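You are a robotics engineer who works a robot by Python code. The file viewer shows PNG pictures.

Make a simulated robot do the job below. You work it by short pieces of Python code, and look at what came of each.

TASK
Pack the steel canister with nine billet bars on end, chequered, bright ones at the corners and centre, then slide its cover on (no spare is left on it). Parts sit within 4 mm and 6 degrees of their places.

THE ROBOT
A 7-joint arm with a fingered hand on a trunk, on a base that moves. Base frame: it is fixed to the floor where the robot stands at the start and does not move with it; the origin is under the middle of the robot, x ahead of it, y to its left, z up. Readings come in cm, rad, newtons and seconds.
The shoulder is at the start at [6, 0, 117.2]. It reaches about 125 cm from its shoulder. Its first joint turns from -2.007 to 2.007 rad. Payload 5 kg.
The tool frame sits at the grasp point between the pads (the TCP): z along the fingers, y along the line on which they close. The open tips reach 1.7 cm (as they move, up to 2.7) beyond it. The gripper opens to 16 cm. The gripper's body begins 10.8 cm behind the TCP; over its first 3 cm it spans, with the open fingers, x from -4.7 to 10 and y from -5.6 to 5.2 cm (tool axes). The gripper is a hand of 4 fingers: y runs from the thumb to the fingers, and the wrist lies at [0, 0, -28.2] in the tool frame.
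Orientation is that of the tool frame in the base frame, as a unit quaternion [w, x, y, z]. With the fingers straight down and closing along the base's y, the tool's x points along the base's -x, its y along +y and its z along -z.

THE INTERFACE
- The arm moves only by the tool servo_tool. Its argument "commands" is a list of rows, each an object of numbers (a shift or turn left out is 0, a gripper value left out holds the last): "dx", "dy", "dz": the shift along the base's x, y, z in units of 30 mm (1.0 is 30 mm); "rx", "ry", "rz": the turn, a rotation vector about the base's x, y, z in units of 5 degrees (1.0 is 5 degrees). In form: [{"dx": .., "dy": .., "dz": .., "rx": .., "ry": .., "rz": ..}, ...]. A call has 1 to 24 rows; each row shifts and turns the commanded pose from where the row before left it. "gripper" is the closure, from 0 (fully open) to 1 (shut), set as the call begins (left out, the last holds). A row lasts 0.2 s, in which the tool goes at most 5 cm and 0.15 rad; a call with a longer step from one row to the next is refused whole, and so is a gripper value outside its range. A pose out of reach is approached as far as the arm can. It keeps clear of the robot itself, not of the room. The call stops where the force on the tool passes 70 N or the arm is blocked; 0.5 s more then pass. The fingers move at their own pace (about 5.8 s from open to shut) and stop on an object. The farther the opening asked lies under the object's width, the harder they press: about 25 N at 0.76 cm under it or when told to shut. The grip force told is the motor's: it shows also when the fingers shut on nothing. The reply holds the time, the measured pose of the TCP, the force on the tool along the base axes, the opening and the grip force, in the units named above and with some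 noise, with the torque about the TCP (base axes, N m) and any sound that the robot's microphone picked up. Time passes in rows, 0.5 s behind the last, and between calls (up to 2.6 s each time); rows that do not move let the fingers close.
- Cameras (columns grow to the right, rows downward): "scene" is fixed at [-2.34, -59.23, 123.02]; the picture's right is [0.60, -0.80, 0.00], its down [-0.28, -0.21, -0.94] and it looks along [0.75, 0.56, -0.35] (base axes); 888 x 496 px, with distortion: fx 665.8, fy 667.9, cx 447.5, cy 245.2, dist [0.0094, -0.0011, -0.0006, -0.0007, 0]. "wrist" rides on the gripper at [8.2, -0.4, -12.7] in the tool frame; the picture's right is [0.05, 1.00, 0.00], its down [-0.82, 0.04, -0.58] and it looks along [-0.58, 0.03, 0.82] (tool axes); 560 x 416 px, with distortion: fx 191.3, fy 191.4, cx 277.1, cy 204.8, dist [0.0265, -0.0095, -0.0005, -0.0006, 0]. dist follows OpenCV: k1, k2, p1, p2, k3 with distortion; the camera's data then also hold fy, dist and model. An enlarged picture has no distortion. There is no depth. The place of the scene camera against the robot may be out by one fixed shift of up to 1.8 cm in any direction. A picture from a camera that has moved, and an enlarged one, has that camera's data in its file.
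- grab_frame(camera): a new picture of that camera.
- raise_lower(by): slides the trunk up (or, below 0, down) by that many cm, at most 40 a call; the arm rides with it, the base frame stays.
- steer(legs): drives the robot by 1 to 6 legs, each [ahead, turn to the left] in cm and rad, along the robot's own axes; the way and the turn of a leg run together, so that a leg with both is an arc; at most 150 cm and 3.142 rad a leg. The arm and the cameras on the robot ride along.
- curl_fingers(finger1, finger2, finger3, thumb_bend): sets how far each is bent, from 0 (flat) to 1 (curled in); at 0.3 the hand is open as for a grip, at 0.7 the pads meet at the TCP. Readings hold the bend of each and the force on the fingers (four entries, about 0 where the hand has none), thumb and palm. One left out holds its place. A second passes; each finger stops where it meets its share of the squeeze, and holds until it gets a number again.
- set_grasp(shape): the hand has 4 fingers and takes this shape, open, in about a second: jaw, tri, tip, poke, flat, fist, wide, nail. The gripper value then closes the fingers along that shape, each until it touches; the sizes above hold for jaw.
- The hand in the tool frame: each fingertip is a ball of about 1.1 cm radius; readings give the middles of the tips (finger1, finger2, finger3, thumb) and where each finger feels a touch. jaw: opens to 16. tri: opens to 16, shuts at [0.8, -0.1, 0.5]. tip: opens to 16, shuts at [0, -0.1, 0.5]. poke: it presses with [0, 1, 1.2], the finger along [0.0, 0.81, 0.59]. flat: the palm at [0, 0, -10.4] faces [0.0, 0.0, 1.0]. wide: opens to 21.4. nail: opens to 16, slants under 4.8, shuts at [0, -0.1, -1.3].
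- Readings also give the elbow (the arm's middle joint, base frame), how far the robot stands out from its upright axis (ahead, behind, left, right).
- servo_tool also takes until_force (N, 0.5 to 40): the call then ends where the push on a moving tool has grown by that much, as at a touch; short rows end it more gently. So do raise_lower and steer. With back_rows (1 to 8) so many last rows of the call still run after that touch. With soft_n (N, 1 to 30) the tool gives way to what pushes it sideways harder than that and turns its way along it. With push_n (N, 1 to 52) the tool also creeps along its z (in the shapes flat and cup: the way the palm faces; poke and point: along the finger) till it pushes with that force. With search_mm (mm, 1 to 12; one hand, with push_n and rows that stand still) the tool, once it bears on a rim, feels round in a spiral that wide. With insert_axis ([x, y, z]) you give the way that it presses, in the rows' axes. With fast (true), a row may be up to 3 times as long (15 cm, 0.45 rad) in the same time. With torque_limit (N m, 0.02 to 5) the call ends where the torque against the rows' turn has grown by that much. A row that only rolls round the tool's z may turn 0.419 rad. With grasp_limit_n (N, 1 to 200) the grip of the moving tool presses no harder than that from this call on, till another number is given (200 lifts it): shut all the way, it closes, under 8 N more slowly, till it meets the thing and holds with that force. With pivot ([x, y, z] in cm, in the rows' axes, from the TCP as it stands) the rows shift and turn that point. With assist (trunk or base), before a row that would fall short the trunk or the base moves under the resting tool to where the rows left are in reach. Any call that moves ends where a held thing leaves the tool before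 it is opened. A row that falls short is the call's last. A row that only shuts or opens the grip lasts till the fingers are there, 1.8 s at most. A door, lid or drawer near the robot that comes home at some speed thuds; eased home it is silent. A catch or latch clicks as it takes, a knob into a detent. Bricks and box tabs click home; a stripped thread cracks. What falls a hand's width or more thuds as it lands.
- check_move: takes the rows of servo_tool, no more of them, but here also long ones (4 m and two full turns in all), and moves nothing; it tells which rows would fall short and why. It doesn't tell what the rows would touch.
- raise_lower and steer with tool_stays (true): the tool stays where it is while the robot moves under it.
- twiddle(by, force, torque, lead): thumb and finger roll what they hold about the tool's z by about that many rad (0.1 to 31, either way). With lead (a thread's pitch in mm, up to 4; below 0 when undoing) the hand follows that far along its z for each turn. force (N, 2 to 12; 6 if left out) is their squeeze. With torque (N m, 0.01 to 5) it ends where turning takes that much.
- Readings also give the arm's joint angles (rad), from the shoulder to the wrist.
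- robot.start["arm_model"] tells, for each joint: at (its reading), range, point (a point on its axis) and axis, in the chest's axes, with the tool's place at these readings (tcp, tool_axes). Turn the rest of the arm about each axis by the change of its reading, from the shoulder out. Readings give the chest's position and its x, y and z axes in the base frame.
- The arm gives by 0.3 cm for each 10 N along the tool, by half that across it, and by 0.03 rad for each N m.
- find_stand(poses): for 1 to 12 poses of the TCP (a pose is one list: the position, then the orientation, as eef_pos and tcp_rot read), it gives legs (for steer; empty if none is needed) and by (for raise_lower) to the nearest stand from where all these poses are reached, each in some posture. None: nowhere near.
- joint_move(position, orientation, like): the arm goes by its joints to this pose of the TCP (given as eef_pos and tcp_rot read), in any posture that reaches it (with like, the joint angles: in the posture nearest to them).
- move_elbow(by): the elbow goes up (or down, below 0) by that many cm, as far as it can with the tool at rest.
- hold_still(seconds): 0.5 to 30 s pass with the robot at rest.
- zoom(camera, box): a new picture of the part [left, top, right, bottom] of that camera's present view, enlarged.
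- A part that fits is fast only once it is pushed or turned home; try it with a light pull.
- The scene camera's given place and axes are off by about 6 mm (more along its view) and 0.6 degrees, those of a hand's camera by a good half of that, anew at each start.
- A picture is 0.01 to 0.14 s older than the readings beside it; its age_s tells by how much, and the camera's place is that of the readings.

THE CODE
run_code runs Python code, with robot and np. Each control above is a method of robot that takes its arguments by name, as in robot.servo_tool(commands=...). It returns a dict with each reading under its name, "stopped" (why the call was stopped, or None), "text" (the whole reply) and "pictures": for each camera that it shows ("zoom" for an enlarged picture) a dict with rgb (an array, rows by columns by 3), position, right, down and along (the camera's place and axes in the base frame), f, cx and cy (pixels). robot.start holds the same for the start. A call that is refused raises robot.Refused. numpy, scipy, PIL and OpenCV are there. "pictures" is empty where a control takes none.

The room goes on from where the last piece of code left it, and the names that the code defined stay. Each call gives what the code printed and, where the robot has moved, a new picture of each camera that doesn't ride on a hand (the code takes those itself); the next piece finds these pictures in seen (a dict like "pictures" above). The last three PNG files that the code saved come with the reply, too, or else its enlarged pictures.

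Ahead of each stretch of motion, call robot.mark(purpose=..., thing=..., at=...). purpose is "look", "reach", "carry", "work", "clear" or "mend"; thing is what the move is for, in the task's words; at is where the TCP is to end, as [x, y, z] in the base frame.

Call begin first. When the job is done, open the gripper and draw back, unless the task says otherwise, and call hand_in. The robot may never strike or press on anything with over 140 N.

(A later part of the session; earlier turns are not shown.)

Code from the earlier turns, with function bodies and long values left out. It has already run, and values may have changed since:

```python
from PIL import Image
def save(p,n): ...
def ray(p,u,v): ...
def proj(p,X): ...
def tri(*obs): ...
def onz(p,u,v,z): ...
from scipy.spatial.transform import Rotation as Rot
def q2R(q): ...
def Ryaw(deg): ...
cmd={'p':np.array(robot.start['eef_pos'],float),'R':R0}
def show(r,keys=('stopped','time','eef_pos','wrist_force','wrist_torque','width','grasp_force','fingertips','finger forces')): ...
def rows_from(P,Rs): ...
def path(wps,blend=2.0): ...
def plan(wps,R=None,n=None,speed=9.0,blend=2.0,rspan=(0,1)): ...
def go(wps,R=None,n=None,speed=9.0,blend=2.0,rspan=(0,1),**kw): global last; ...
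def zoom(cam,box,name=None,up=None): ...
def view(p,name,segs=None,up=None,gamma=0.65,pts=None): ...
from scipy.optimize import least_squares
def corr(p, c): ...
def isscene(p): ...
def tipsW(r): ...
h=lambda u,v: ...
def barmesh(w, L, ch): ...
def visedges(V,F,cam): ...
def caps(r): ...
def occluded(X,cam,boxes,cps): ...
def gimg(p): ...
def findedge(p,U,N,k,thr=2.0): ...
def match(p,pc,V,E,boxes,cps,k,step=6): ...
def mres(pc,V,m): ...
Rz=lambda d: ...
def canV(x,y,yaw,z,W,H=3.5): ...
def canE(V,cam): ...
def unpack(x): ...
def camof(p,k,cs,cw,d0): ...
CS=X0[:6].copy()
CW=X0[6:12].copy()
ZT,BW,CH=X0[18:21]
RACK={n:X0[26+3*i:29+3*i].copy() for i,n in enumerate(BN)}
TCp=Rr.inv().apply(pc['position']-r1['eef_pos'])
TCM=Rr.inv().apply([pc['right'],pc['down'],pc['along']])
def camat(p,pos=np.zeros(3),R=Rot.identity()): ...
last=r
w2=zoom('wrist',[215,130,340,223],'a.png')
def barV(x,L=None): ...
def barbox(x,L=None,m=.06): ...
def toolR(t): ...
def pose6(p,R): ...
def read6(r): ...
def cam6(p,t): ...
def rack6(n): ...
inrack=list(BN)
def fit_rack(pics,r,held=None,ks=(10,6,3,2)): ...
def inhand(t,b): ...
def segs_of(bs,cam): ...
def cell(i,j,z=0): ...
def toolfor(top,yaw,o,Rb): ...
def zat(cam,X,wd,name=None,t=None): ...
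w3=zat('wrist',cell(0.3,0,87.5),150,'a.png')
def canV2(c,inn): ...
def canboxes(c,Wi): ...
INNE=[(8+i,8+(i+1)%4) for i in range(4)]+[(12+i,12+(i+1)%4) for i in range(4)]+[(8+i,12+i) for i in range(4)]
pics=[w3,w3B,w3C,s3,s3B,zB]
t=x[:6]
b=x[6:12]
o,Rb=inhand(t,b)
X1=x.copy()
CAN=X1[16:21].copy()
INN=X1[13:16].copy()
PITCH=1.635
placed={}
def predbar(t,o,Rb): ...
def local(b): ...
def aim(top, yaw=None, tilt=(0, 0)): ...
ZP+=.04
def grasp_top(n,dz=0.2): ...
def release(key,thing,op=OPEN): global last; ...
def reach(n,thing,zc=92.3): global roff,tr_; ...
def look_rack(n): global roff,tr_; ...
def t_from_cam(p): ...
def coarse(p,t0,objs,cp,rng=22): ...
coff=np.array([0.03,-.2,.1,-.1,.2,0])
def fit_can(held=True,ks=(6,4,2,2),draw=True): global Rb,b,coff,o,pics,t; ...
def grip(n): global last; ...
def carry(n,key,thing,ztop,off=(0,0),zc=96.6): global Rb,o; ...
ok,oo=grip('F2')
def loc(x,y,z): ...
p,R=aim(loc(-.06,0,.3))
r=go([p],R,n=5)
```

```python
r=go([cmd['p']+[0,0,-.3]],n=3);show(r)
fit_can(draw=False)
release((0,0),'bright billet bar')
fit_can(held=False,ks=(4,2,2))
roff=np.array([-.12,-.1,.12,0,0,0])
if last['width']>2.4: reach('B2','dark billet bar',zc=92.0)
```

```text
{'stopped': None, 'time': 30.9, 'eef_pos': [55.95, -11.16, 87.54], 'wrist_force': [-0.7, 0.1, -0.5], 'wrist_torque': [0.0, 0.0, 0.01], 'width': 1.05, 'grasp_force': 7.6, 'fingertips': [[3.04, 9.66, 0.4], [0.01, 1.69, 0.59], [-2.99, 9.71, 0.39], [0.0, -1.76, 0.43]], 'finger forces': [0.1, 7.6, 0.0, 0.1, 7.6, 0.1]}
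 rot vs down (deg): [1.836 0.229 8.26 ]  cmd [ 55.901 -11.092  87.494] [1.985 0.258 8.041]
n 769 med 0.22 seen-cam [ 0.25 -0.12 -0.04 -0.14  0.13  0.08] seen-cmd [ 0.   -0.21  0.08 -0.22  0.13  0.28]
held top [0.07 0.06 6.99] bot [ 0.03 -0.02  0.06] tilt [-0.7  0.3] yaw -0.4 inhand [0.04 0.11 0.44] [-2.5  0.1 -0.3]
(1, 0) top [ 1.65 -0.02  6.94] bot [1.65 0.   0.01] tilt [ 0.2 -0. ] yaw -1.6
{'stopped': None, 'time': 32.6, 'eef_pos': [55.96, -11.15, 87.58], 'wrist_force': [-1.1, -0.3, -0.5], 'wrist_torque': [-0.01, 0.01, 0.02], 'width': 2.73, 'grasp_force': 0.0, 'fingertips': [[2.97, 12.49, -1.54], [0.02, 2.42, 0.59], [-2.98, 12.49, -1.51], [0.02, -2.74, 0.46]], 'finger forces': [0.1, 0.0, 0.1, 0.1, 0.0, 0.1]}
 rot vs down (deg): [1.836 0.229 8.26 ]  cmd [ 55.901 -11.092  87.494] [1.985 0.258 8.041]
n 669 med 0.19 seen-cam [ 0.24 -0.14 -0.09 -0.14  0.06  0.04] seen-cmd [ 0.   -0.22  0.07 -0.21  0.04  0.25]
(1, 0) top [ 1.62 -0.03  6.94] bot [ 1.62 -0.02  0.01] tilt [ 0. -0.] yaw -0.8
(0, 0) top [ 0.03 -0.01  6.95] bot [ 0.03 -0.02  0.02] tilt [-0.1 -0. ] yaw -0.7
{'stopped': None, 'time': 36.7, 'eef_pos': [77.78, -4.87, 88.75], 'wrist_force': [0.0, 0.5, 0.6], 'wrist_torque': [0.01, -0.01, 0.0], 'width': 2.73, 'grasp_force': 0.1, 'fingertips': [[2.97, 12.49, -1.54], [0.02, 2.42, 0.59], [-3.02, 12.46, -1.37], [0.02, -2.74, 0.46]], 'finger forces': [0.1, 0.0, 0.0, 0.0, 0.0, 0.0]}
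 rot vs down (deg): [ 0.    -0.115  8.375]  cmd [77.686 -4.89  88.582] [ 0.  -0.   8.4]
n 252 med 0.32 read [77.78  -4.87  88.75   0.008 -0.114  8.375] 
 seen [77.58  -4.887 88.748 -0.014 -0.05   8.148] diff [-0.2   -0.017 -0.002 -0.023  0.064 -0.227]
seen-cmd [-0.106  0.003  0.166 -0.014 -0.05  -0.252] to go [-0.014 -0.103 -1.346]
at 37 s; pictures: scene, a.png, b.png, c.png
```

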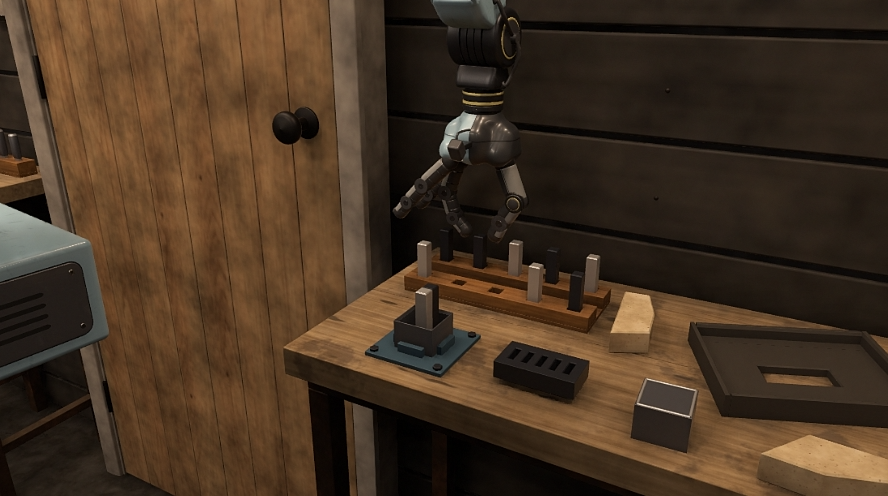

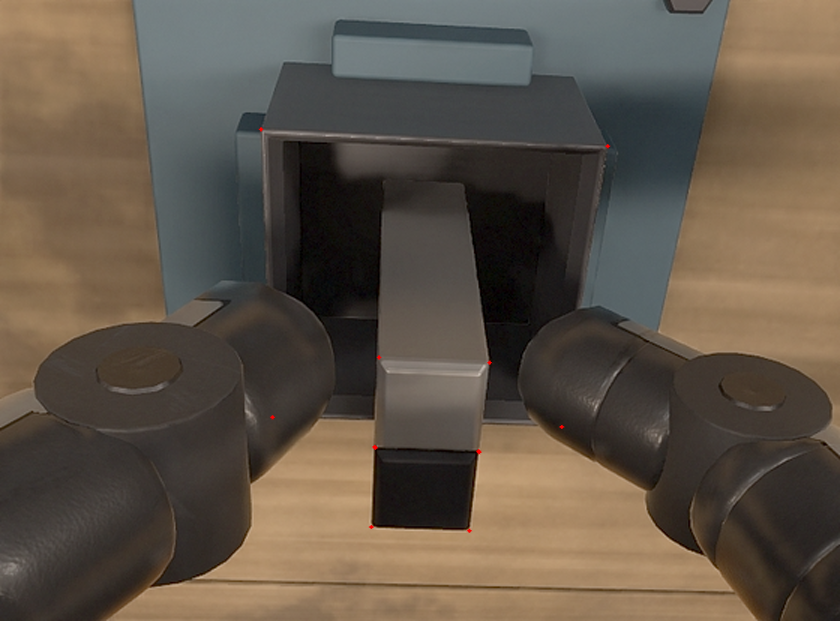

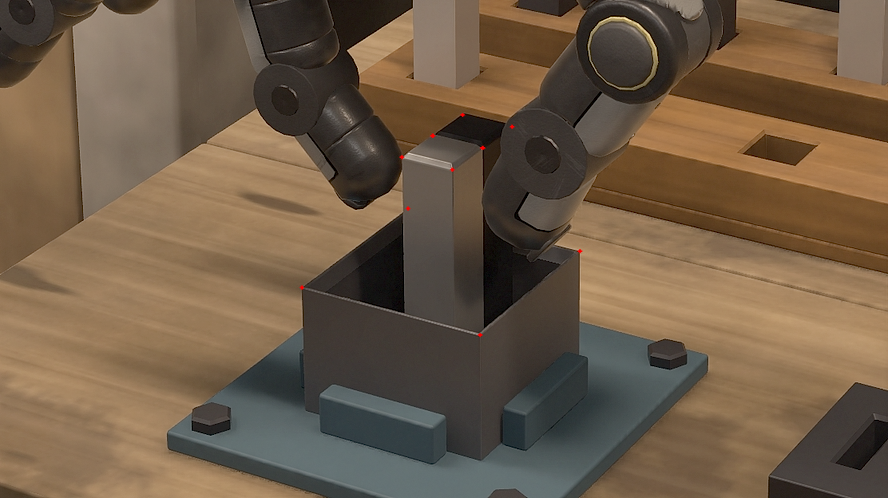

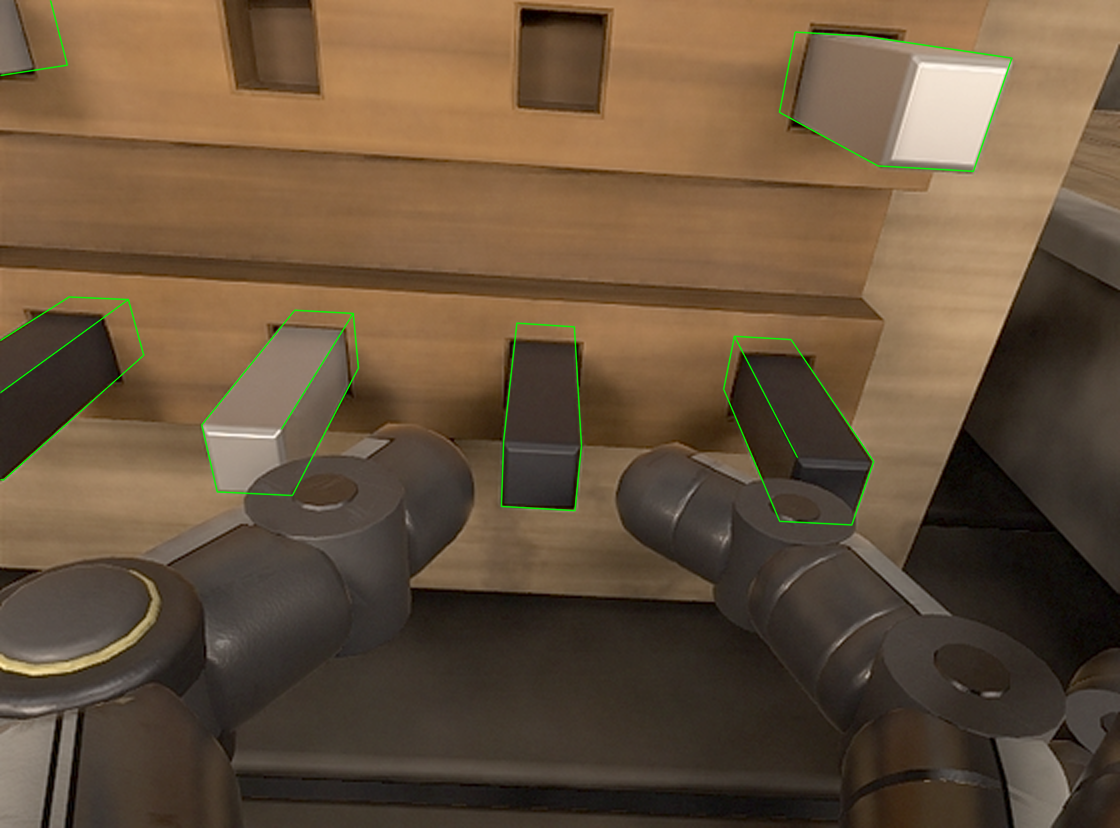

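```python
ok,oo=grip('B2');print(ok)
if ok:
    carry('B2',(-1,0),'dark billet bar',ZP+4.6,off=(-.6,0),zc=96.4)
    fit_can()
```

```text
{'stopped': None, 'time': 39.4, 'eef_pos': [77.71, -5.02, 87.19], 'wrist_force': [0.4, 0.1, -0.1], 'wrist_torque': [0.01, 0.0, 0.0], 'width': 1.23, 'grasp_force': 8.5, 'fingertips': [[2.96, 11.26, -0.46], [0.02, 1.59, 0.63], [-3.07, 10.96, -0.29], [0.01, -1.77, 0.34]], 'finger forces': [0.0, 6.7, 0.1, 0.1, 6.5, 0.0]}
 rot vs down (deg): [ 0.115 -0.115  8.375]  cmd [77.671 -4.993 87.236] [ 0.  -0.   8.4]
n 242 med 0.23 read [77.71  -5.02  87.19   0.123 -0.106  8.375] 
 seen [77.535 -5.042 87.311 -0.041 -0.027  8.274] diff [-0.175 -0.022  0.121 -0.163  0.079 -0.102]
seen-cmd [-0.14 -0.05  0.07 -0.04 -0.03 -0.13] bar moved [ 0.06  0.05  0.   -2.04  1.76 -0.24] inhand [0.13 0.05 0.3 ] [-1.7  2.  -0.6]
True
{'stopped': None, 'time': 44.6, 'eef_pos': [53.52, -11.41, 92.3], 'wrist_force': [0.9, 0.6, -1.9], 'wrist_torque': [-0.01, 0.0, 0.04], 'width': 1.24, 'grasp_force': 7.8, 'fingertips': [[2.93, 9.38, 0.5], [0.02, 1.59, 0.63], [-3.03, 10.08, 0.27], [0.01, -1.77, 0.34]], 'finger forces': [0.1, 7.1, 0.0, 0.0, 7.1, 0.0]}
 rot vs down (deg): [0.917 0.115 7.796]  cmd [ 53.487 -11.382  92.188] [ 0.785 -0.155  7.926]
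n 1020 med 0.21 seen-cam [ 0.33 -0.17 -0.13 -0.28  0.02  0.1 ] seen-cmd [ 0.05 -0.26  0.07 -0.07  0.29  0.04]
held top [-2.32  0.03 11.6 ] bot [-2.38 -0.1   4.67] tilt [-1.1  0.5] yaw 0.5 inhand [0.04 0.05 0.38] [-1.9  0.5  1. ]
(1, 0) top [ 1.65 -0.    6.93] bot [ 1.65 -0.01 -0.  ] tilt [-0. -0.] yaw -0.8
(0, 0) top [ 0.05 -0.    6.93] bot [ 0.05 -0.    0.  ] tilt [-0. -0.] yaw -0.5
at 45 s; pictures: scene, c.png, a.png, b.png
```

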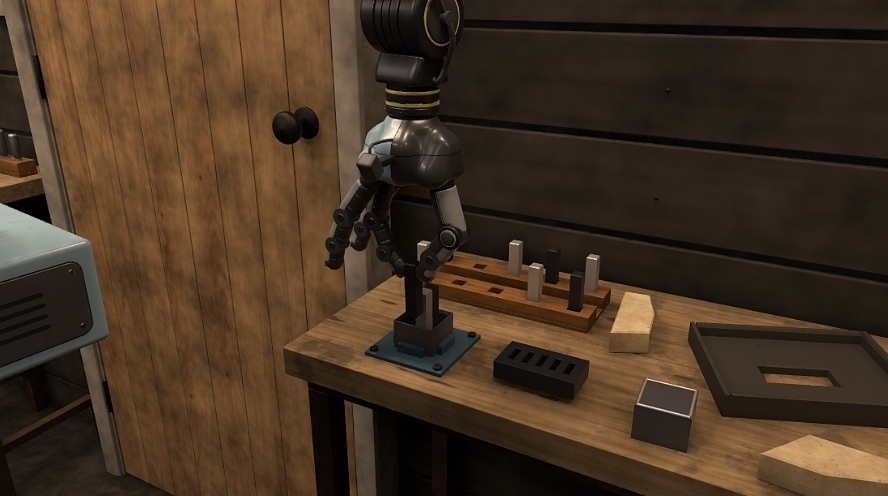

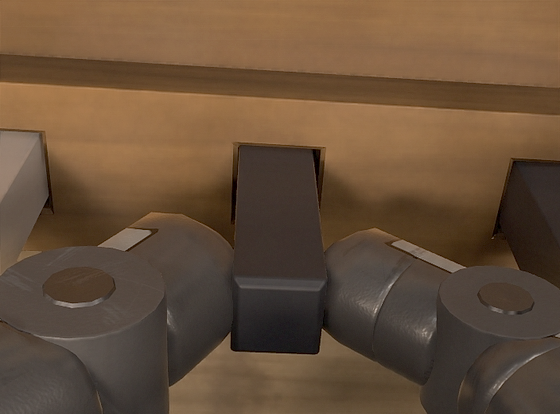

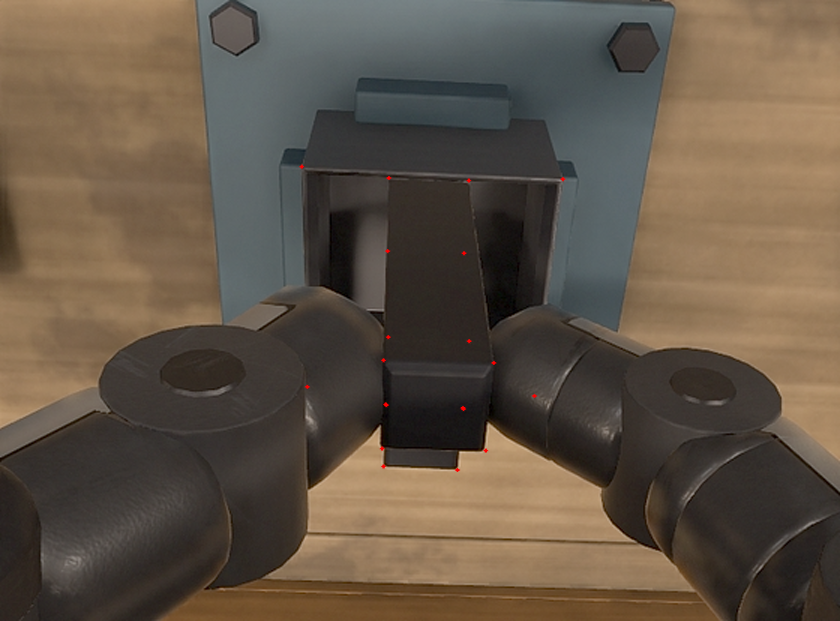

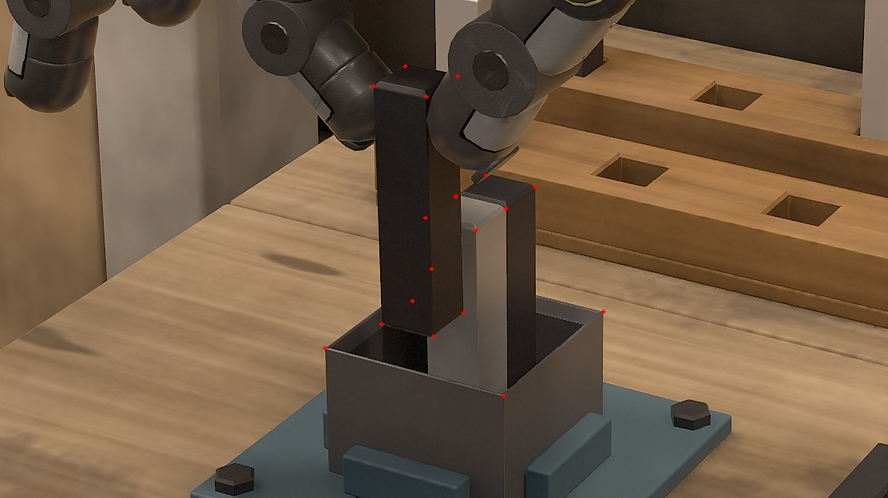

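```python
p,R=aim(loc(-1.61,0.03,.35))
r=go([p+[0,0,3.7],p],R,n=12,blend=.3,rspan=(0,.2),until_force=4);show(r)
fit_can()
```

```text
{'stopped': None, 'time': 47.3, 'eef_pos': [54.16, -11.3, 87.95], 'wrist_force': [0.0, 0.3, -1.3], 'wrist_torque': [0.04, 0.01, 0.0], 'width': 1.24, 'grasp_force': 8.0, 'fingertips': [[2.93, 9.38, 0.5], [0.02, 1.59, 0.63], [-3.03, 10.08, 0.27], [0.01, -1.77, 0.34]], 'finger forces': [0.0, 7.2, 0.1, 0.1, 7.1, 0.0]}
 rot vs down (deg): [ 1.835 -0.459  7.223]  cmd [ 54.19  -11.274  87.865] [ 1.947 -0.617  7.412]
n 717 med 0.28 seen-cam [ 0.25 -0.13  0.01 -0.24  0.25  0.13] seen-cmd [ 0.06 -0.11  0.14 -0.2   0.37  0.07]
held top [-1.6   0.17  7.38] bot [-1.58  0.15  0.46] tilt [-0.2 -0.2] yaw -1.0 inhand [0.02 0.05 0.41] [-1.9  0.2 -0. ]
(1, 0) top [ 1.66 -0.01  6.94] bot [ 1.66 -0.01  0.01] tilt [0. 0.] yaw -0.7
(0, 0) top [0.06 0.   6.96] bot [ 0.04 -0.02  0.03] tilt [-0.2  0.2] yaw -0.5
at 47 s; pictures: scene, a.png, b.png
```

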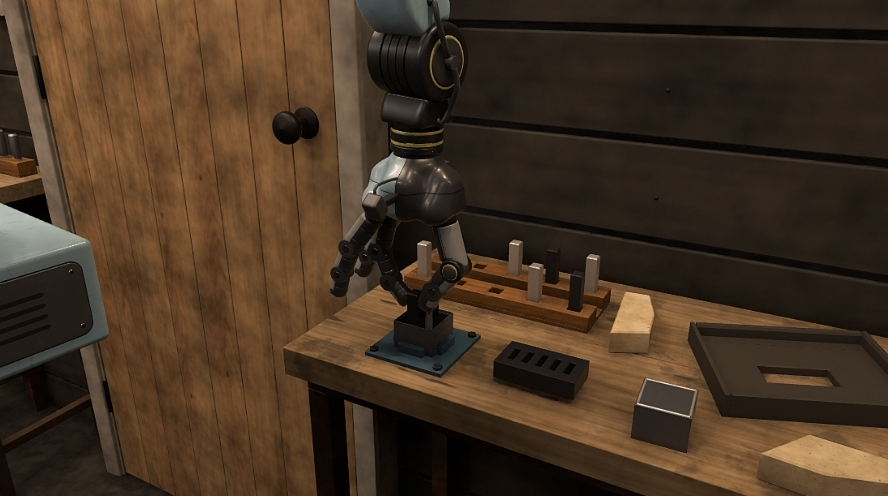

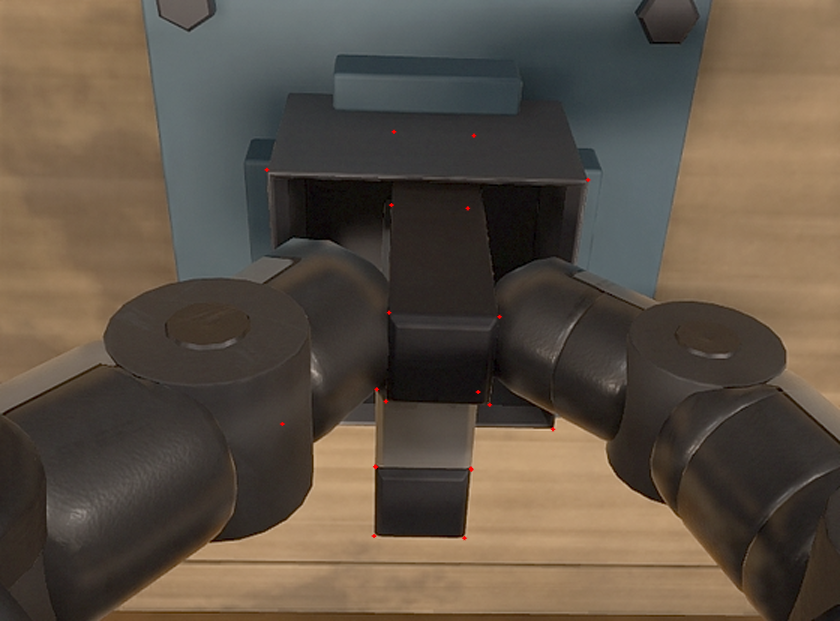

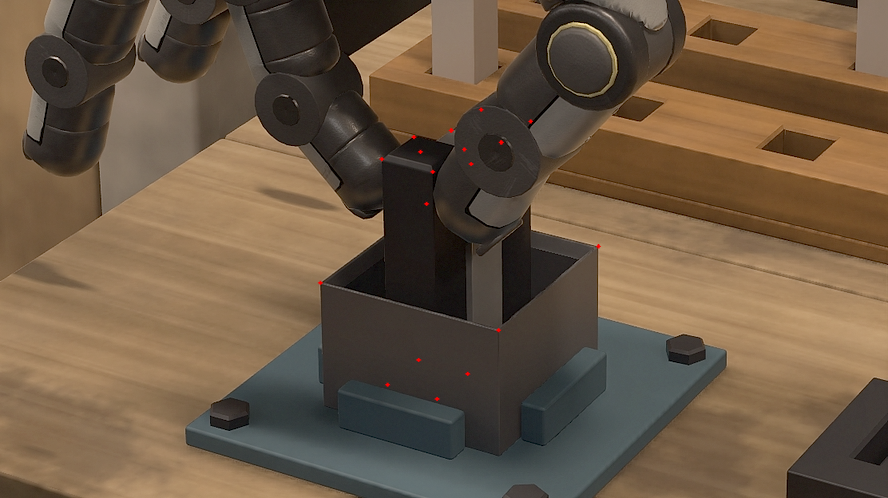

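```python
p=cmd['p']+Rz(CAN[2]).apply([-.01,-.16,-.37])
r=go([np.r_[p[:2],cmd['p'][2]-.15],p],Rz(.6)*cmd['R'],n=4,blend=.1,rspan=(0,.5));show(r)
fit_can()
```

```text
{'stopped': None, 'time': 48.4, 'eef_pos': [54.34, -11.41, 87.68], 'wrist_force': [0.5, -0.3, -1.4], 'wrist_torque': [0.02, 0.02, -0.02], 'width': 1.24, 'grasp_force': 7.9, 'fingertips': [[2.93, 9.38, 0.5], [0.02, 1.59, 0.63], [-3.03, 10.08, 0.27], [0.01, -1.77, 0.34]], 'finger forces': [0.1, 7.4, 0.0, 0.1, 7.4, 0.0]}
 rot vs down (deg): [ 1.836 -0.459  8.032]  cmd [ 54.204 -11.433  87.495] [ 1.95  -0.607  8.012]
n 610 med 0.23 seen-cam [ 0.16 -0.14 -0.02 -0.09  0.09  0.04] seen-cmd [ 0.03 -0.18  0.09 -0.15  0.27  0.09]
held top [-1.62 -0.05  6.92] bot [-1.63 -0.08 -0.  ] tilt [-0.2  0.1] yaw -0.3 inhand [0.05 0.05 0.37] [-2.   0.5 -0. ]
(1, 0) top [ 1.65 -0.02  6.93] bot [ 1.65 -0.01  0.  ] tilt [0. 0.] yaw -0.8
(0, 0) top [ 0.06 -0.    6.94] bot [ 0.06 -0.    0.01] tilt [-0.  0.] yaw -0.9
at 48 s; pictures: scene, a.png, b.png
```

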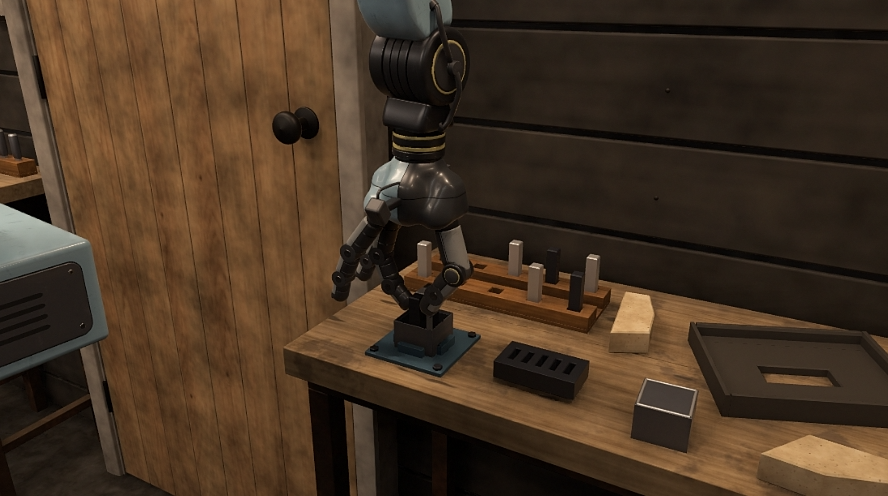

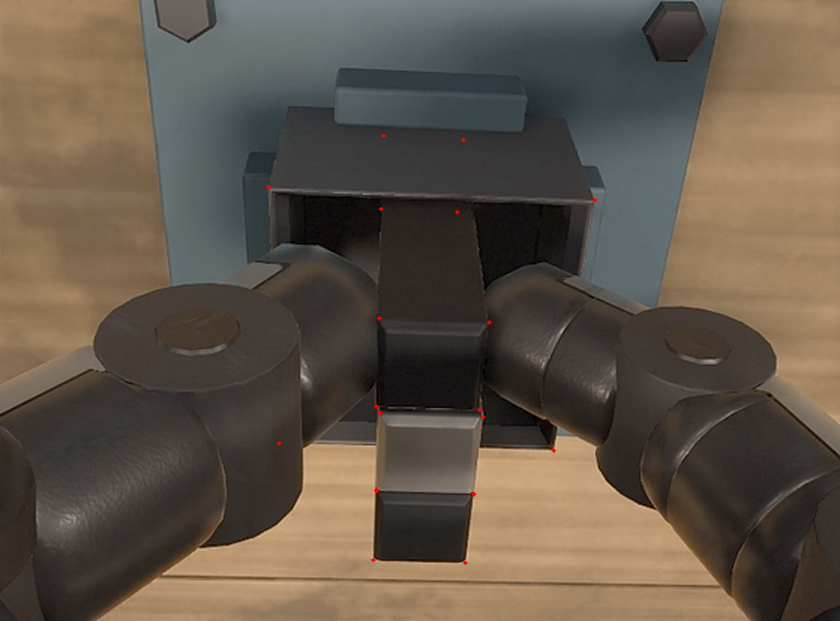

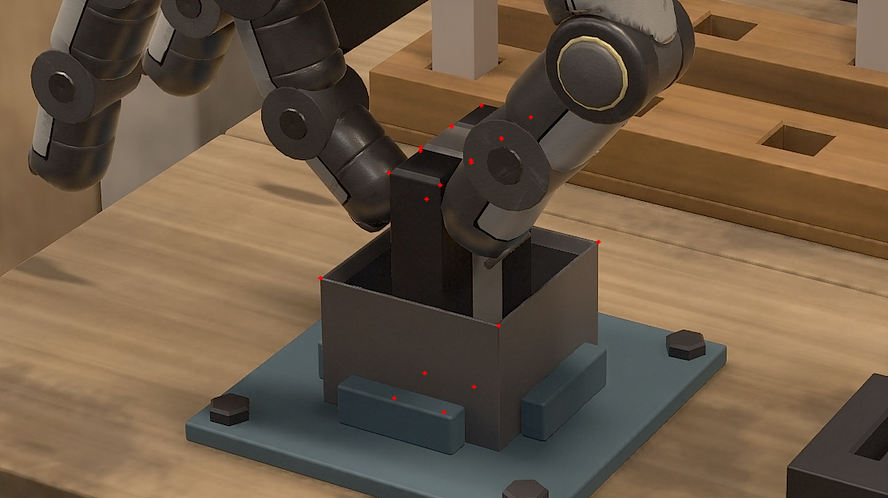

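```python
r=go([cmd['p']+Rz(CAN[2]).apply([0,.06,-.01])],n=2);show(r)
fit_can(draw=False)
release((-1,0),'dark billet bar')
fit_can(held=False,ks=(4,2,2))
def grasp_top(n,dz=-0.06): return np.r_[RACK[n][:2],ZT-dz]+Rz(8.4).apply([0,0,0])
roff=np.array([-.12,-.07,.12,0,0,0])
if last['width']>2.4: reach('F1','bright billet bar',zc=92.0)
```

```text
{'stopped': None, 'time': 48.8, 'eef_pos': [54.33, -11.4, 87.69], 'wrist_force': [0.2, -0.5, -0.2], 'wrist_torque': [0.0, -0.01, 0.01], 'width': 1.24, 'grasp_force': 8.2, 'fingertips': [[2.93, 9.38, 0.5], [0.02, 1.59, 0.63], [-3.03, 10.08, 0.27], [0.01, -1.77, 0.34]], 'finger forces': [0.0, 7.3, 0.0, 0.0, 7.2, 0.1]}
 rot vs down (deg): [ 1.836 -0.459  8.032]  cmd [ 54.195 -11.374  87.485] [ 1.95  -0.607  8.012]
n 611 med 0.22 seen-cam [ 0.23 -0.16 -0.04 -0.06  0.06  0.12] seen-cmd [ 0.08 -0.26  0.09 -0.12  0.21  0.15]
held top [-1.59 -0.08  6.93] bot [-1.58 -0.09  0.  ] tilt [-0.1 -0.1] yaw -0.4 inhand [0.04 0.05 0.39] [-1.9  0.4 -0.2]
(1, 0) top [ 1.65 -0.01  6.93] bot [ 1.65 -0.01  0.  ] tilt [0. 0.] yaw -0.8
(0, 0) top [ 0.06 -0.    6.94] bot [ 0.06 -0.    0.01] tilt [-0.  0.] yaw -1.0
{'stopped': None, 'time': 50.5, 'eef_pos': [54.2, -11.47, 87.59], 'wrist_force': [0.7, 0.1, -0.3], 'wrist_torque': [-0.02, -0.01, 0.01], 'width': 2.73, 'grasp_force': 0.1, 'fingertips': [[3.06, 12.34, -1.5], [0.07, 2.39, 0.69], [-2.96, 12.39, -1.32], [0.0, -2.68, 0.43]], 'finger forces': [0.1, 0.1, 0.0, 0.0, 0.0, 0.1]}
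 rot vs down (deg): [ 1.836 -0.459  8.032]  cmd [ 54.195 -11.374  87.485] [ 1.95  -0.607  8.012]
n 595 med 0.22 seen-cam [ 0.15 -0.19 -0.11 -0.01 -0.02  0.05] seen-cmd [ 0.01 -0.32  0.05 -0.01  0.13  0.1 ]
(1, 0) top [ 1.63 -0.03  6.94] bot [ 1.63 -0.02  0.01] tilt [0.1 0. ] yaw -0.5
(0, 0) top [ 0.03 -0.02  6.95] bot [ 0.03 -0.02  0.02] tilt [-0.  0.] yaw -1.2
(-1, 0) top [-1.61 -0.06  6.93] bot [-1.61 -0.07  0.01] tilt [-0.  0.] yaw 2.4
{'stopped': None, 'time': 54.2, 'eef_pos': [70.0, -0.06, 89.06], 'wrist_force': [-0.1, 0.0, -1.4], 'wrist_torque': [-0.01, -0.03, 0.01], 'width': 2.73, 'grasp_force': 0.1, 'fingertips': [[3.06, 12.34, -1.5], [0.07, 2.39, 0.69], [-3.01, 12.46, -1.56], [0.0, -2.68, 0.43]], 'finger forces': [0.1, 0.1, 0.1, 0.0, 0.1, 0.1]}
 rot vs down (deg): [0.   0.   8.49]  cmd [69.946 -0.085 88.842] [ 0.  -0.   8.4]
n 145 med 0.17 read [70.   -0.06 89.06  0.    0.    8.49] 
 seen [69.9   -0.19  88.888  0.052 -0.493  8.675] diff [-0.1   -0.13  -0.172  0.052 -0.493  0.186]
seen-cmd [-0.046 -0.105  0.046  0.052 -0.493  0.275] to go [-0.074  0.035 -1.226]
at 54 s; pictures: scene, a.png, b.png, c.png
```

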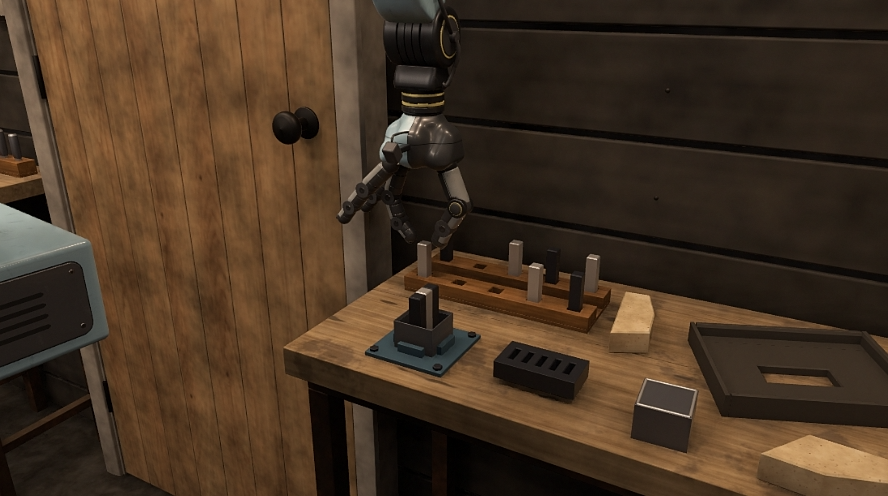

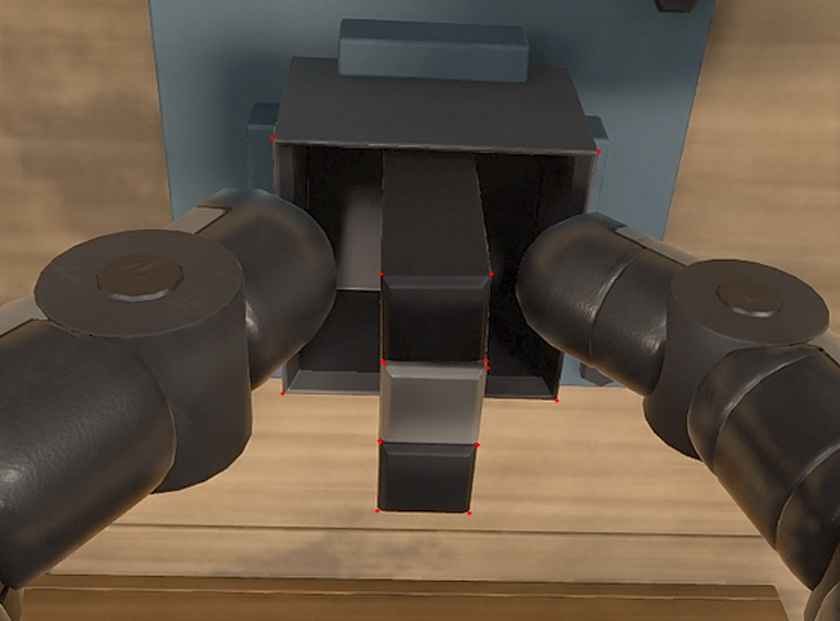

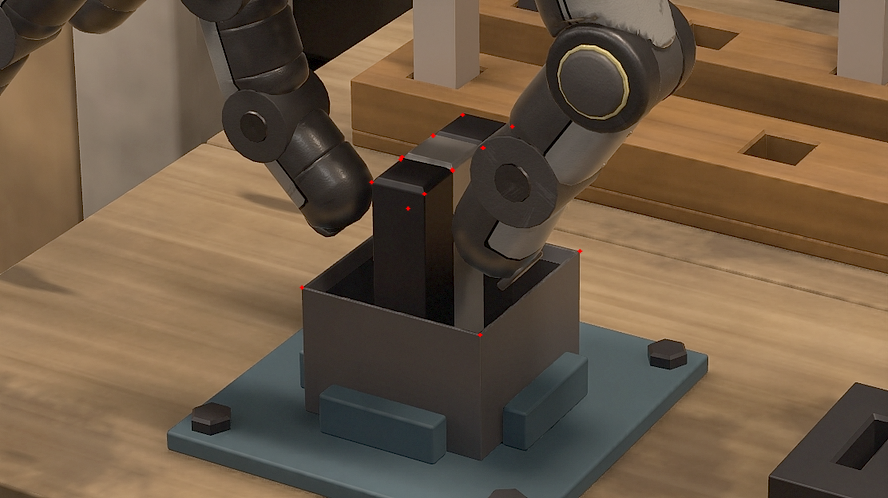

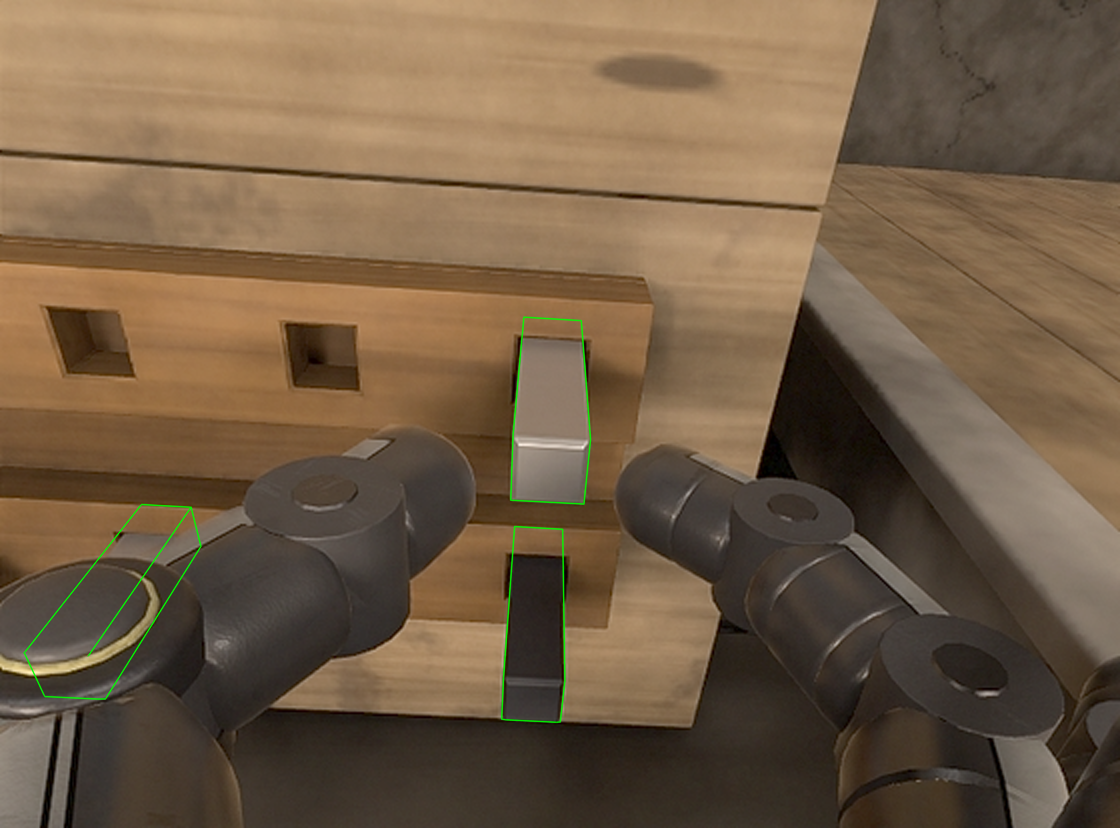

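```python
def ballfit(p,C,rad,a0,a1):
    pc=corr(p,CS);c0=proj(pc,C);sc=pc['f']/((C-pc['position'])@pc['along']);c=c0.copy();gimg(p)
    an=np.radians(np.linspace(a0,a1,30));N=np.c_[np.cos(an),np.sin(an)]
    for k in (8,5,3,2):
        U,ok=findedge(p,c+N*rad*sc,N,k);c=least_squares(lambda c:np.linalg.norm(U[ok]-c,axis=1)-rad*sc,c,loss='soft_l1',f_scale=.5).x
    return c,(c-c0)/sc
def tipcheck(p,t,ft):
    T=t[:3]+toolR(t).apply(ft)
    return ballfit(p,T[0],1.1,-35,60),ballfit(p,T[1],1.3,105,200)
FT=np.array([[0,2.42,.63],[0,-2.7,.42]])
print('at canister',tipcheck(pics[3],t,FT),tipcheck(pics[1],t,FT))
sF=zat('scene',tr_[:3]-[0,0,1],148);print('here',tipcheck(sF,tr_,FT))
view(corr(sF,CS),'a.png',pts=list(tr_[:3]+toolR(tr_).apply(FT)),segs=segs_of([rack6('F1')],corr(sF,CS)['position']))
```

```text
at canister ((array([299.941, 185.74 ]), array([-0.104, -0.006])), (array([517.512, 235.383]), array([-0.032, -0.055]))) ((array([331.623, 187.866]), array([-0.108, -0.01 ])), (array([501.393, 226.073]), array([-0.027, -0.071])))
here ((array([354.704, 214.697]), array([-0.105, -0.11 ])), (array([534.852, 238.69 ]), array([-0.045, -0.169])))
at 54 s; pictures: a.png
```

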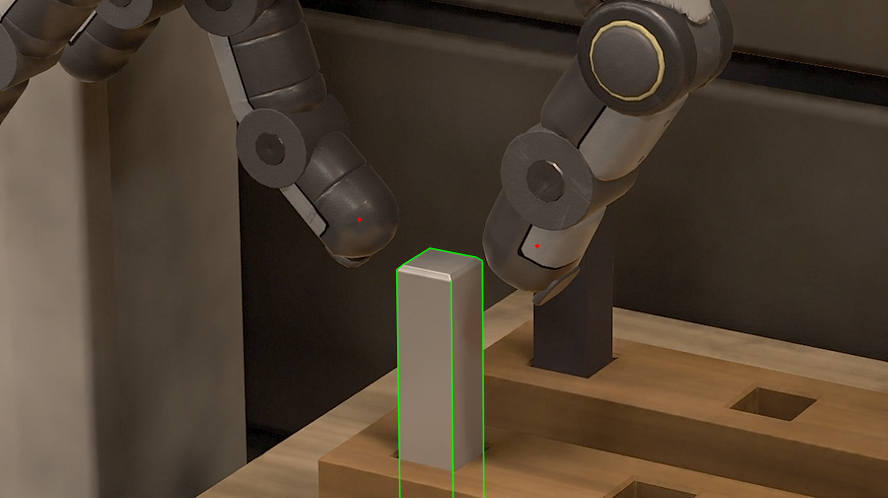

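```python
def look_rack(n):
    global tr_,roff
    tc=pose6(cmd['p'],cmd['R']);t0=np.r_[tc[:3]+[-.1,-.08,.15],read6(last)[3:]];x=t0.copy();cp=caps(last)
    ps=[zoom('wrist',[215,130,340,223]),zoom('wrist',[140,70,420,278])];sF=zat('scene',t0[:3]-[0,0,1],148)
    (cf,_),(ct,_)=tipcheck(sF,t0,FT);pcs=corr(sF,CS);sc=pcs['f']/((t0[:3]-pcs['position'])@pcs['along'])
    cb=np.array([cf,ct])-np.array([[-.105,-.008],[-.03,-.06]])*sc
    O={k:barV(rack6(k),4.9) for k in inrack}
    for k in (12,7,4,2):
        M=[]
        for p in ps:
            pc=cam6(p,x)
            for kk,(V,F) in O.items():
                m=match(p,pc,V,[e for e in visedges(V,F,pc['position']) if e[0]<8],[barbox(rack6(q)) for q in inrack if q!=kk],cp,k)
                if m:M.append((p,V,m))
        f=lambda x:np.concatenate([mres(cam6(p,x),V,m) for p,V,m in M]+[(x-t0)/[.2,.2,.2,.07,.07,.07]]+[(proj(pcs,x[:3]+toolR(x).apply(FT))-cb).ravel()]*5)
        sol=least_squares(f,x,loss='soft_l1',f_scale=.5);x=sol.x
    tr_=x;roff=x-tc;print('rack: n',len(sol.fun),'med %.2f'%np.median(abs(sol.fun)),'tips',sol.fun[-4:].round(1),'seen-cmd',roff.round(2),'to go',(grasp_top(n)-x[:3]).round(2))
    pc=cam6(ps[0],x);view(pc,'c.png',segs=segs_of([rack6(n)],pc['position']),up=1)
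    return np.median(abs(sol.fun))<.6 and max(abs(sol.fun[-4:]))<4 and max(abs(roff[:3]))<.4
def grasp_top(n,dz=0.04): return np.r_[RACK[n][:2],ZT-dz]
def grip(n):
    global last
    go([cmd['p']+grasp_top(n)-tr_[:3]],n=4)
    last=robot.servo_tool(commands=[{}],gripper=1.0,grasp_limit_n=8);show(last);print(last.get('touch'))
    a=zoom('wrist',[215,130,340,223]);s=zat('scene',rack6(n)[:3]-[0,0,1.5],148)
    im=np.hstack([a['rgb'],s['rgb'][42:456,160:720]]);Image.fromarray((255*(im/255.)**.65).astype(np.uint8)).save('c.png')
    return 0.9<last['width']<1.45,np.array([0.03,0,.1])
if look_rack('F1'):
    ok,oo=grip('F1');print(ok)
```

```text
rack: n 158 med 0.32 tips [-0.9  0.2  0.   0.5] seen-cmd [-0.09 -0.12  0.16 -0.01 -0.01  0.22] to go [-0.03  0.05 -1.44]
{'stopped': None, 'time': 56.8, 'eef_pos': [69.81, 0.01, 87.5], 'wrist_force': [0.2, 1.2, 0.4], 'wrist_torque': [0.02, -0.01, 0.03], 'width': 1.16, 'grasp_force': 7.5, 'fingertips': [[2.97, 11.21, -0.36], [-0.04, 1.46, 0.59], [-2.94, 11.21, -0.53], [0.01, -1.94, 0.38]], 'finger forces': [0.0, 7.3, 0.0, 0.0, 7.1, 0.0]}
 rot vs down (deg): [0.   0.   8.49]  cmd [69.918 -0.039 87.402] [ 0.  -0.   8.4]
[None, [-0.01, 0.77, 0.66], None, [-0.04, -0.89, 0.38]]
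True
at 57 s; pictures: scene, c.png
```

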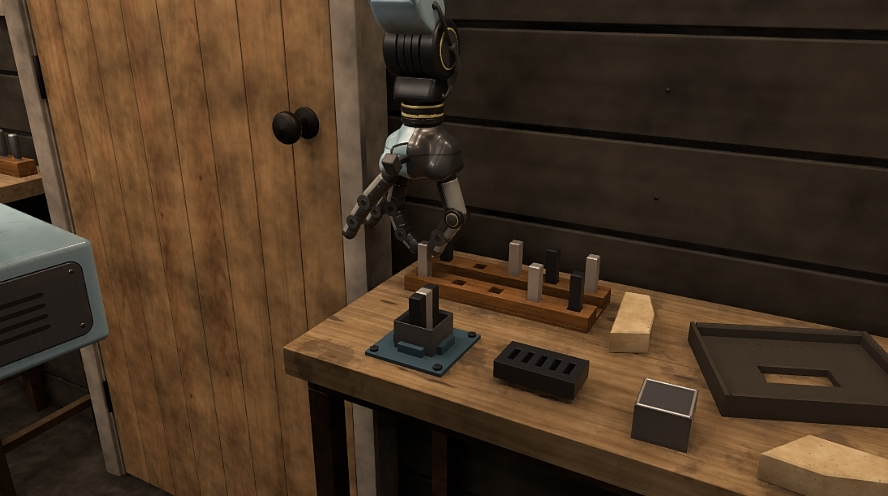

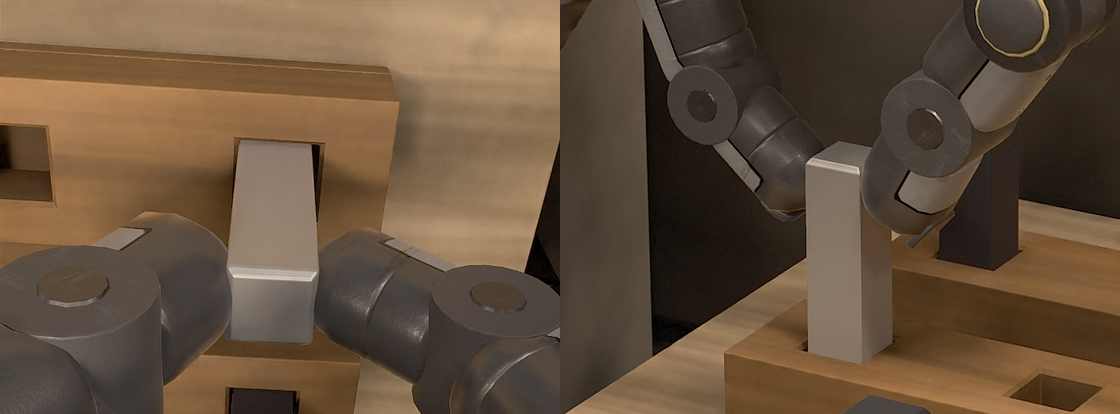

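```python
def carry(n,key,thing,ztop,off=(0,0),zc=96.6,z1=92.0,tilt=0):
    global o,Rb
    Rb=Rot.from_rotvec([-1.3,0.1,.4],degrees=True);o=np.array([oo[0],0,oo[2]])
    p,R=toolfor(cell(key[0]+off[0]/PITCH,key[1]+off[1]/PITCH,ztop),CAN[2],o,Rb);p=p-[.03,-.2,.08];R=Rot.from_rotvec([.1,-.2+tilt,0],degrees=True)*R
    robot.mark(purpose='carry',thing=thing,at=list(map(float,cell(*key,ZP+2))))
    wps=[np.r_[cmd['p'][:2],z1],np.r_[p[:2]+(cmd['p'][:2]-p[:2])*.45,zc],np.r_[p[:2],zc],p]
    r=go(wps,R,speed=8,blend=2,rspan=(.25,.9));show(r);inrack.remove(n)
carry('F1',(1,1),'bright billet bar',ZP+4.5,off=(-.3,.6),zc=93.5,z1=92.5,tilt=-1.0)
fit_can()
```

```text
{'stopped': None, 'time': 60.3, 'eef_pos': [56.82, -8.85, 92.46], 'wrist_force': [0.4, 0.8, -0.5], 'wrist_torque': [0.02, 0.0, 0.0], 'width': 1.16, 'grasp_force': 7.8, 'fingertips': [[3.06, 9.33, 0.53], [-0.04, 1.46, 0.59], [-2.96, 9.46, 0.43], [0.01, -1.94, 0.38]], 'finger forces': [0.1, 7.0, 0.0, 0.0, 7.0, 0.0]}
 rot vs down (deg): [ 1.033 -1.033  8.375]  cmd [56.8   -8.675 92.283] [ 1.321 -1.209  8.038]
n 1411 med 0.21 seen-cam [ 0.07 -0.24 -0.09 -0.12 -0.29 -0.17] seen-cmd [-0.02 -0.27  0.11 -0.37 -0.03  0.16]
held top [ 1.28  2.07 11.45] bot [1.39 2.12 4.52] tilt [ 0.4 -0.9] yaw -0.1 inhand [ 0.04 -0.1   0.1 ] [-0.5  0.4  0.1]
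(1, 0) top [ 1.62 -0.02  6.94] bot [ 1.62 -0.03  0.02] tilt [-0.1 -0. ] yaw -0.7
(0, 0) top [ 0.04 -0.01  6.94] bot [ 0.04 -0.01  0.01] tilt [-0. -0.] yaw -0.0
(-1, 0) top [-1.57 -0.06  6.93] bot [-1.61 -0.06  0.  ] tilt [0.  0.3] yaw 2.2
at 60 s; pictures: scene, a.png, b.png
```

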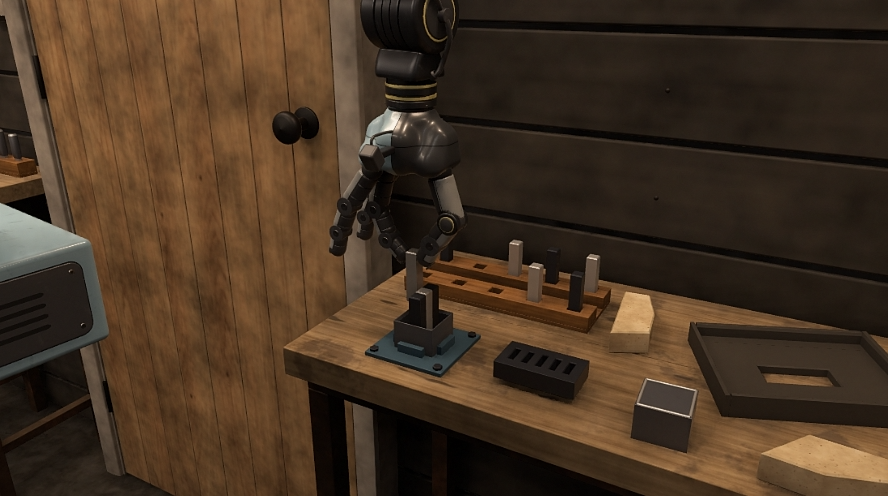

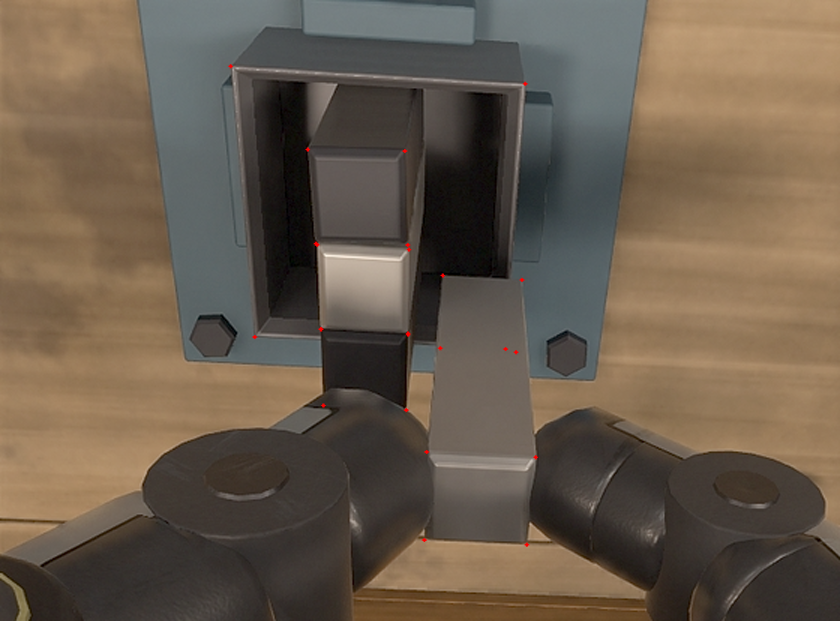

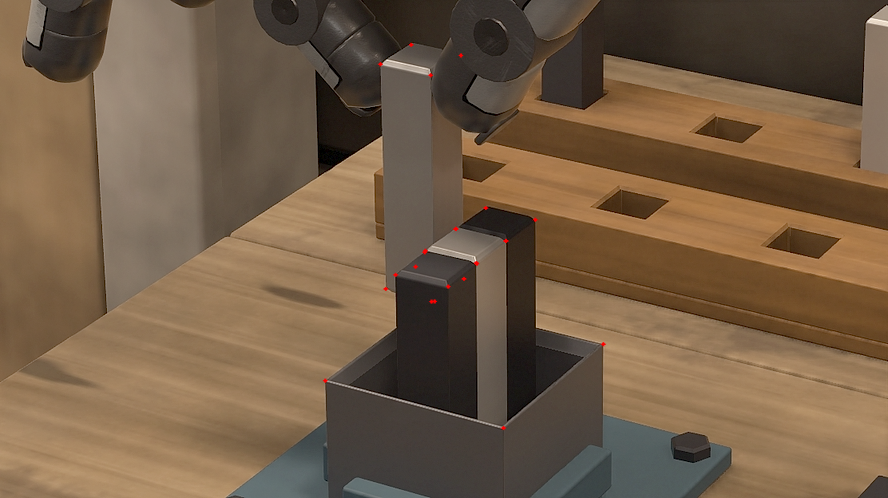

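```python
def tl(a,c): return Rz(CAN[2]).apply([a,c,0])[:2]
p,R=aim(loc(1.55,1.63,2.15),tilt=tl(0,-1.0))
r=go([p+[0,0,1.8],p],R,n=8,blend=.3,rspan=(0,.3),until_force=4);show(r);print(r.get('touch'))
fit_can()
z=zat('scene',loc(1,0,0),148,'c.png')
```

```text
{'stopped': None, 'time': 62.3, 'eef_pos': [57.04, -9.08, 89.94], 'wrist_force': [-0.1, -0.2, -1.2], 'wrist_torque': [0.01, 0.04, 0.0], 'width': 1.16, 'grasp_force': 7.9, 'fingertips': [[3.06, 9.33, 0.53], [-0.04, 1.46, 0.59], [-2.96, 9.46, 0.43], [0.01, -1.94, 0.38]], 'finger forces': [0.1, 7.0, 0.1, 0.0, 7.2, 0.0]}
 rot vs down (deg): [ 0.918 -1.033  8.261]  cmd [57.135 -9.07  89.91 ] [ 0.945 -1.331  8.144]
[None, [-0.05, 0.7, 0.63], None, [-0.05, -0.91, 0.46]]
n 1268 med 0.21 seen-cam [ 0.07  0.01 -0.05 -0.08 -0.47 -0.1 ] seen-cmd [-0.09 -0.19  0.08 -0.11 -0.02  0.06]
held top [1.5  1.74 9.03] bot [1.63 1.66 2.11] tilt [-0.7 -1.1] yaw 0.1 inhand [ 0.05 -0.08  0.08] [-1.4  0.3  0.3]
(1, 0) top [ 1.5  -0.08  7.  ] bot [ 1.5  -0.09  0.07] tilt [-0.1 -0. ] yaw -0.7
(0, 0) top [ 0.04 -0.01  6.94] bot [ 0.04 -0.01  0.01] tilt [-0. -0.] yaw 0.1
(-1, 0) top [-1.58 -0.06  6.93] bot [-1.62 -0.06  0.01] tilt [0.  0.4] yaw 1.9
at 62 s; pictures: scene, a.png, b.png, c.png
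```

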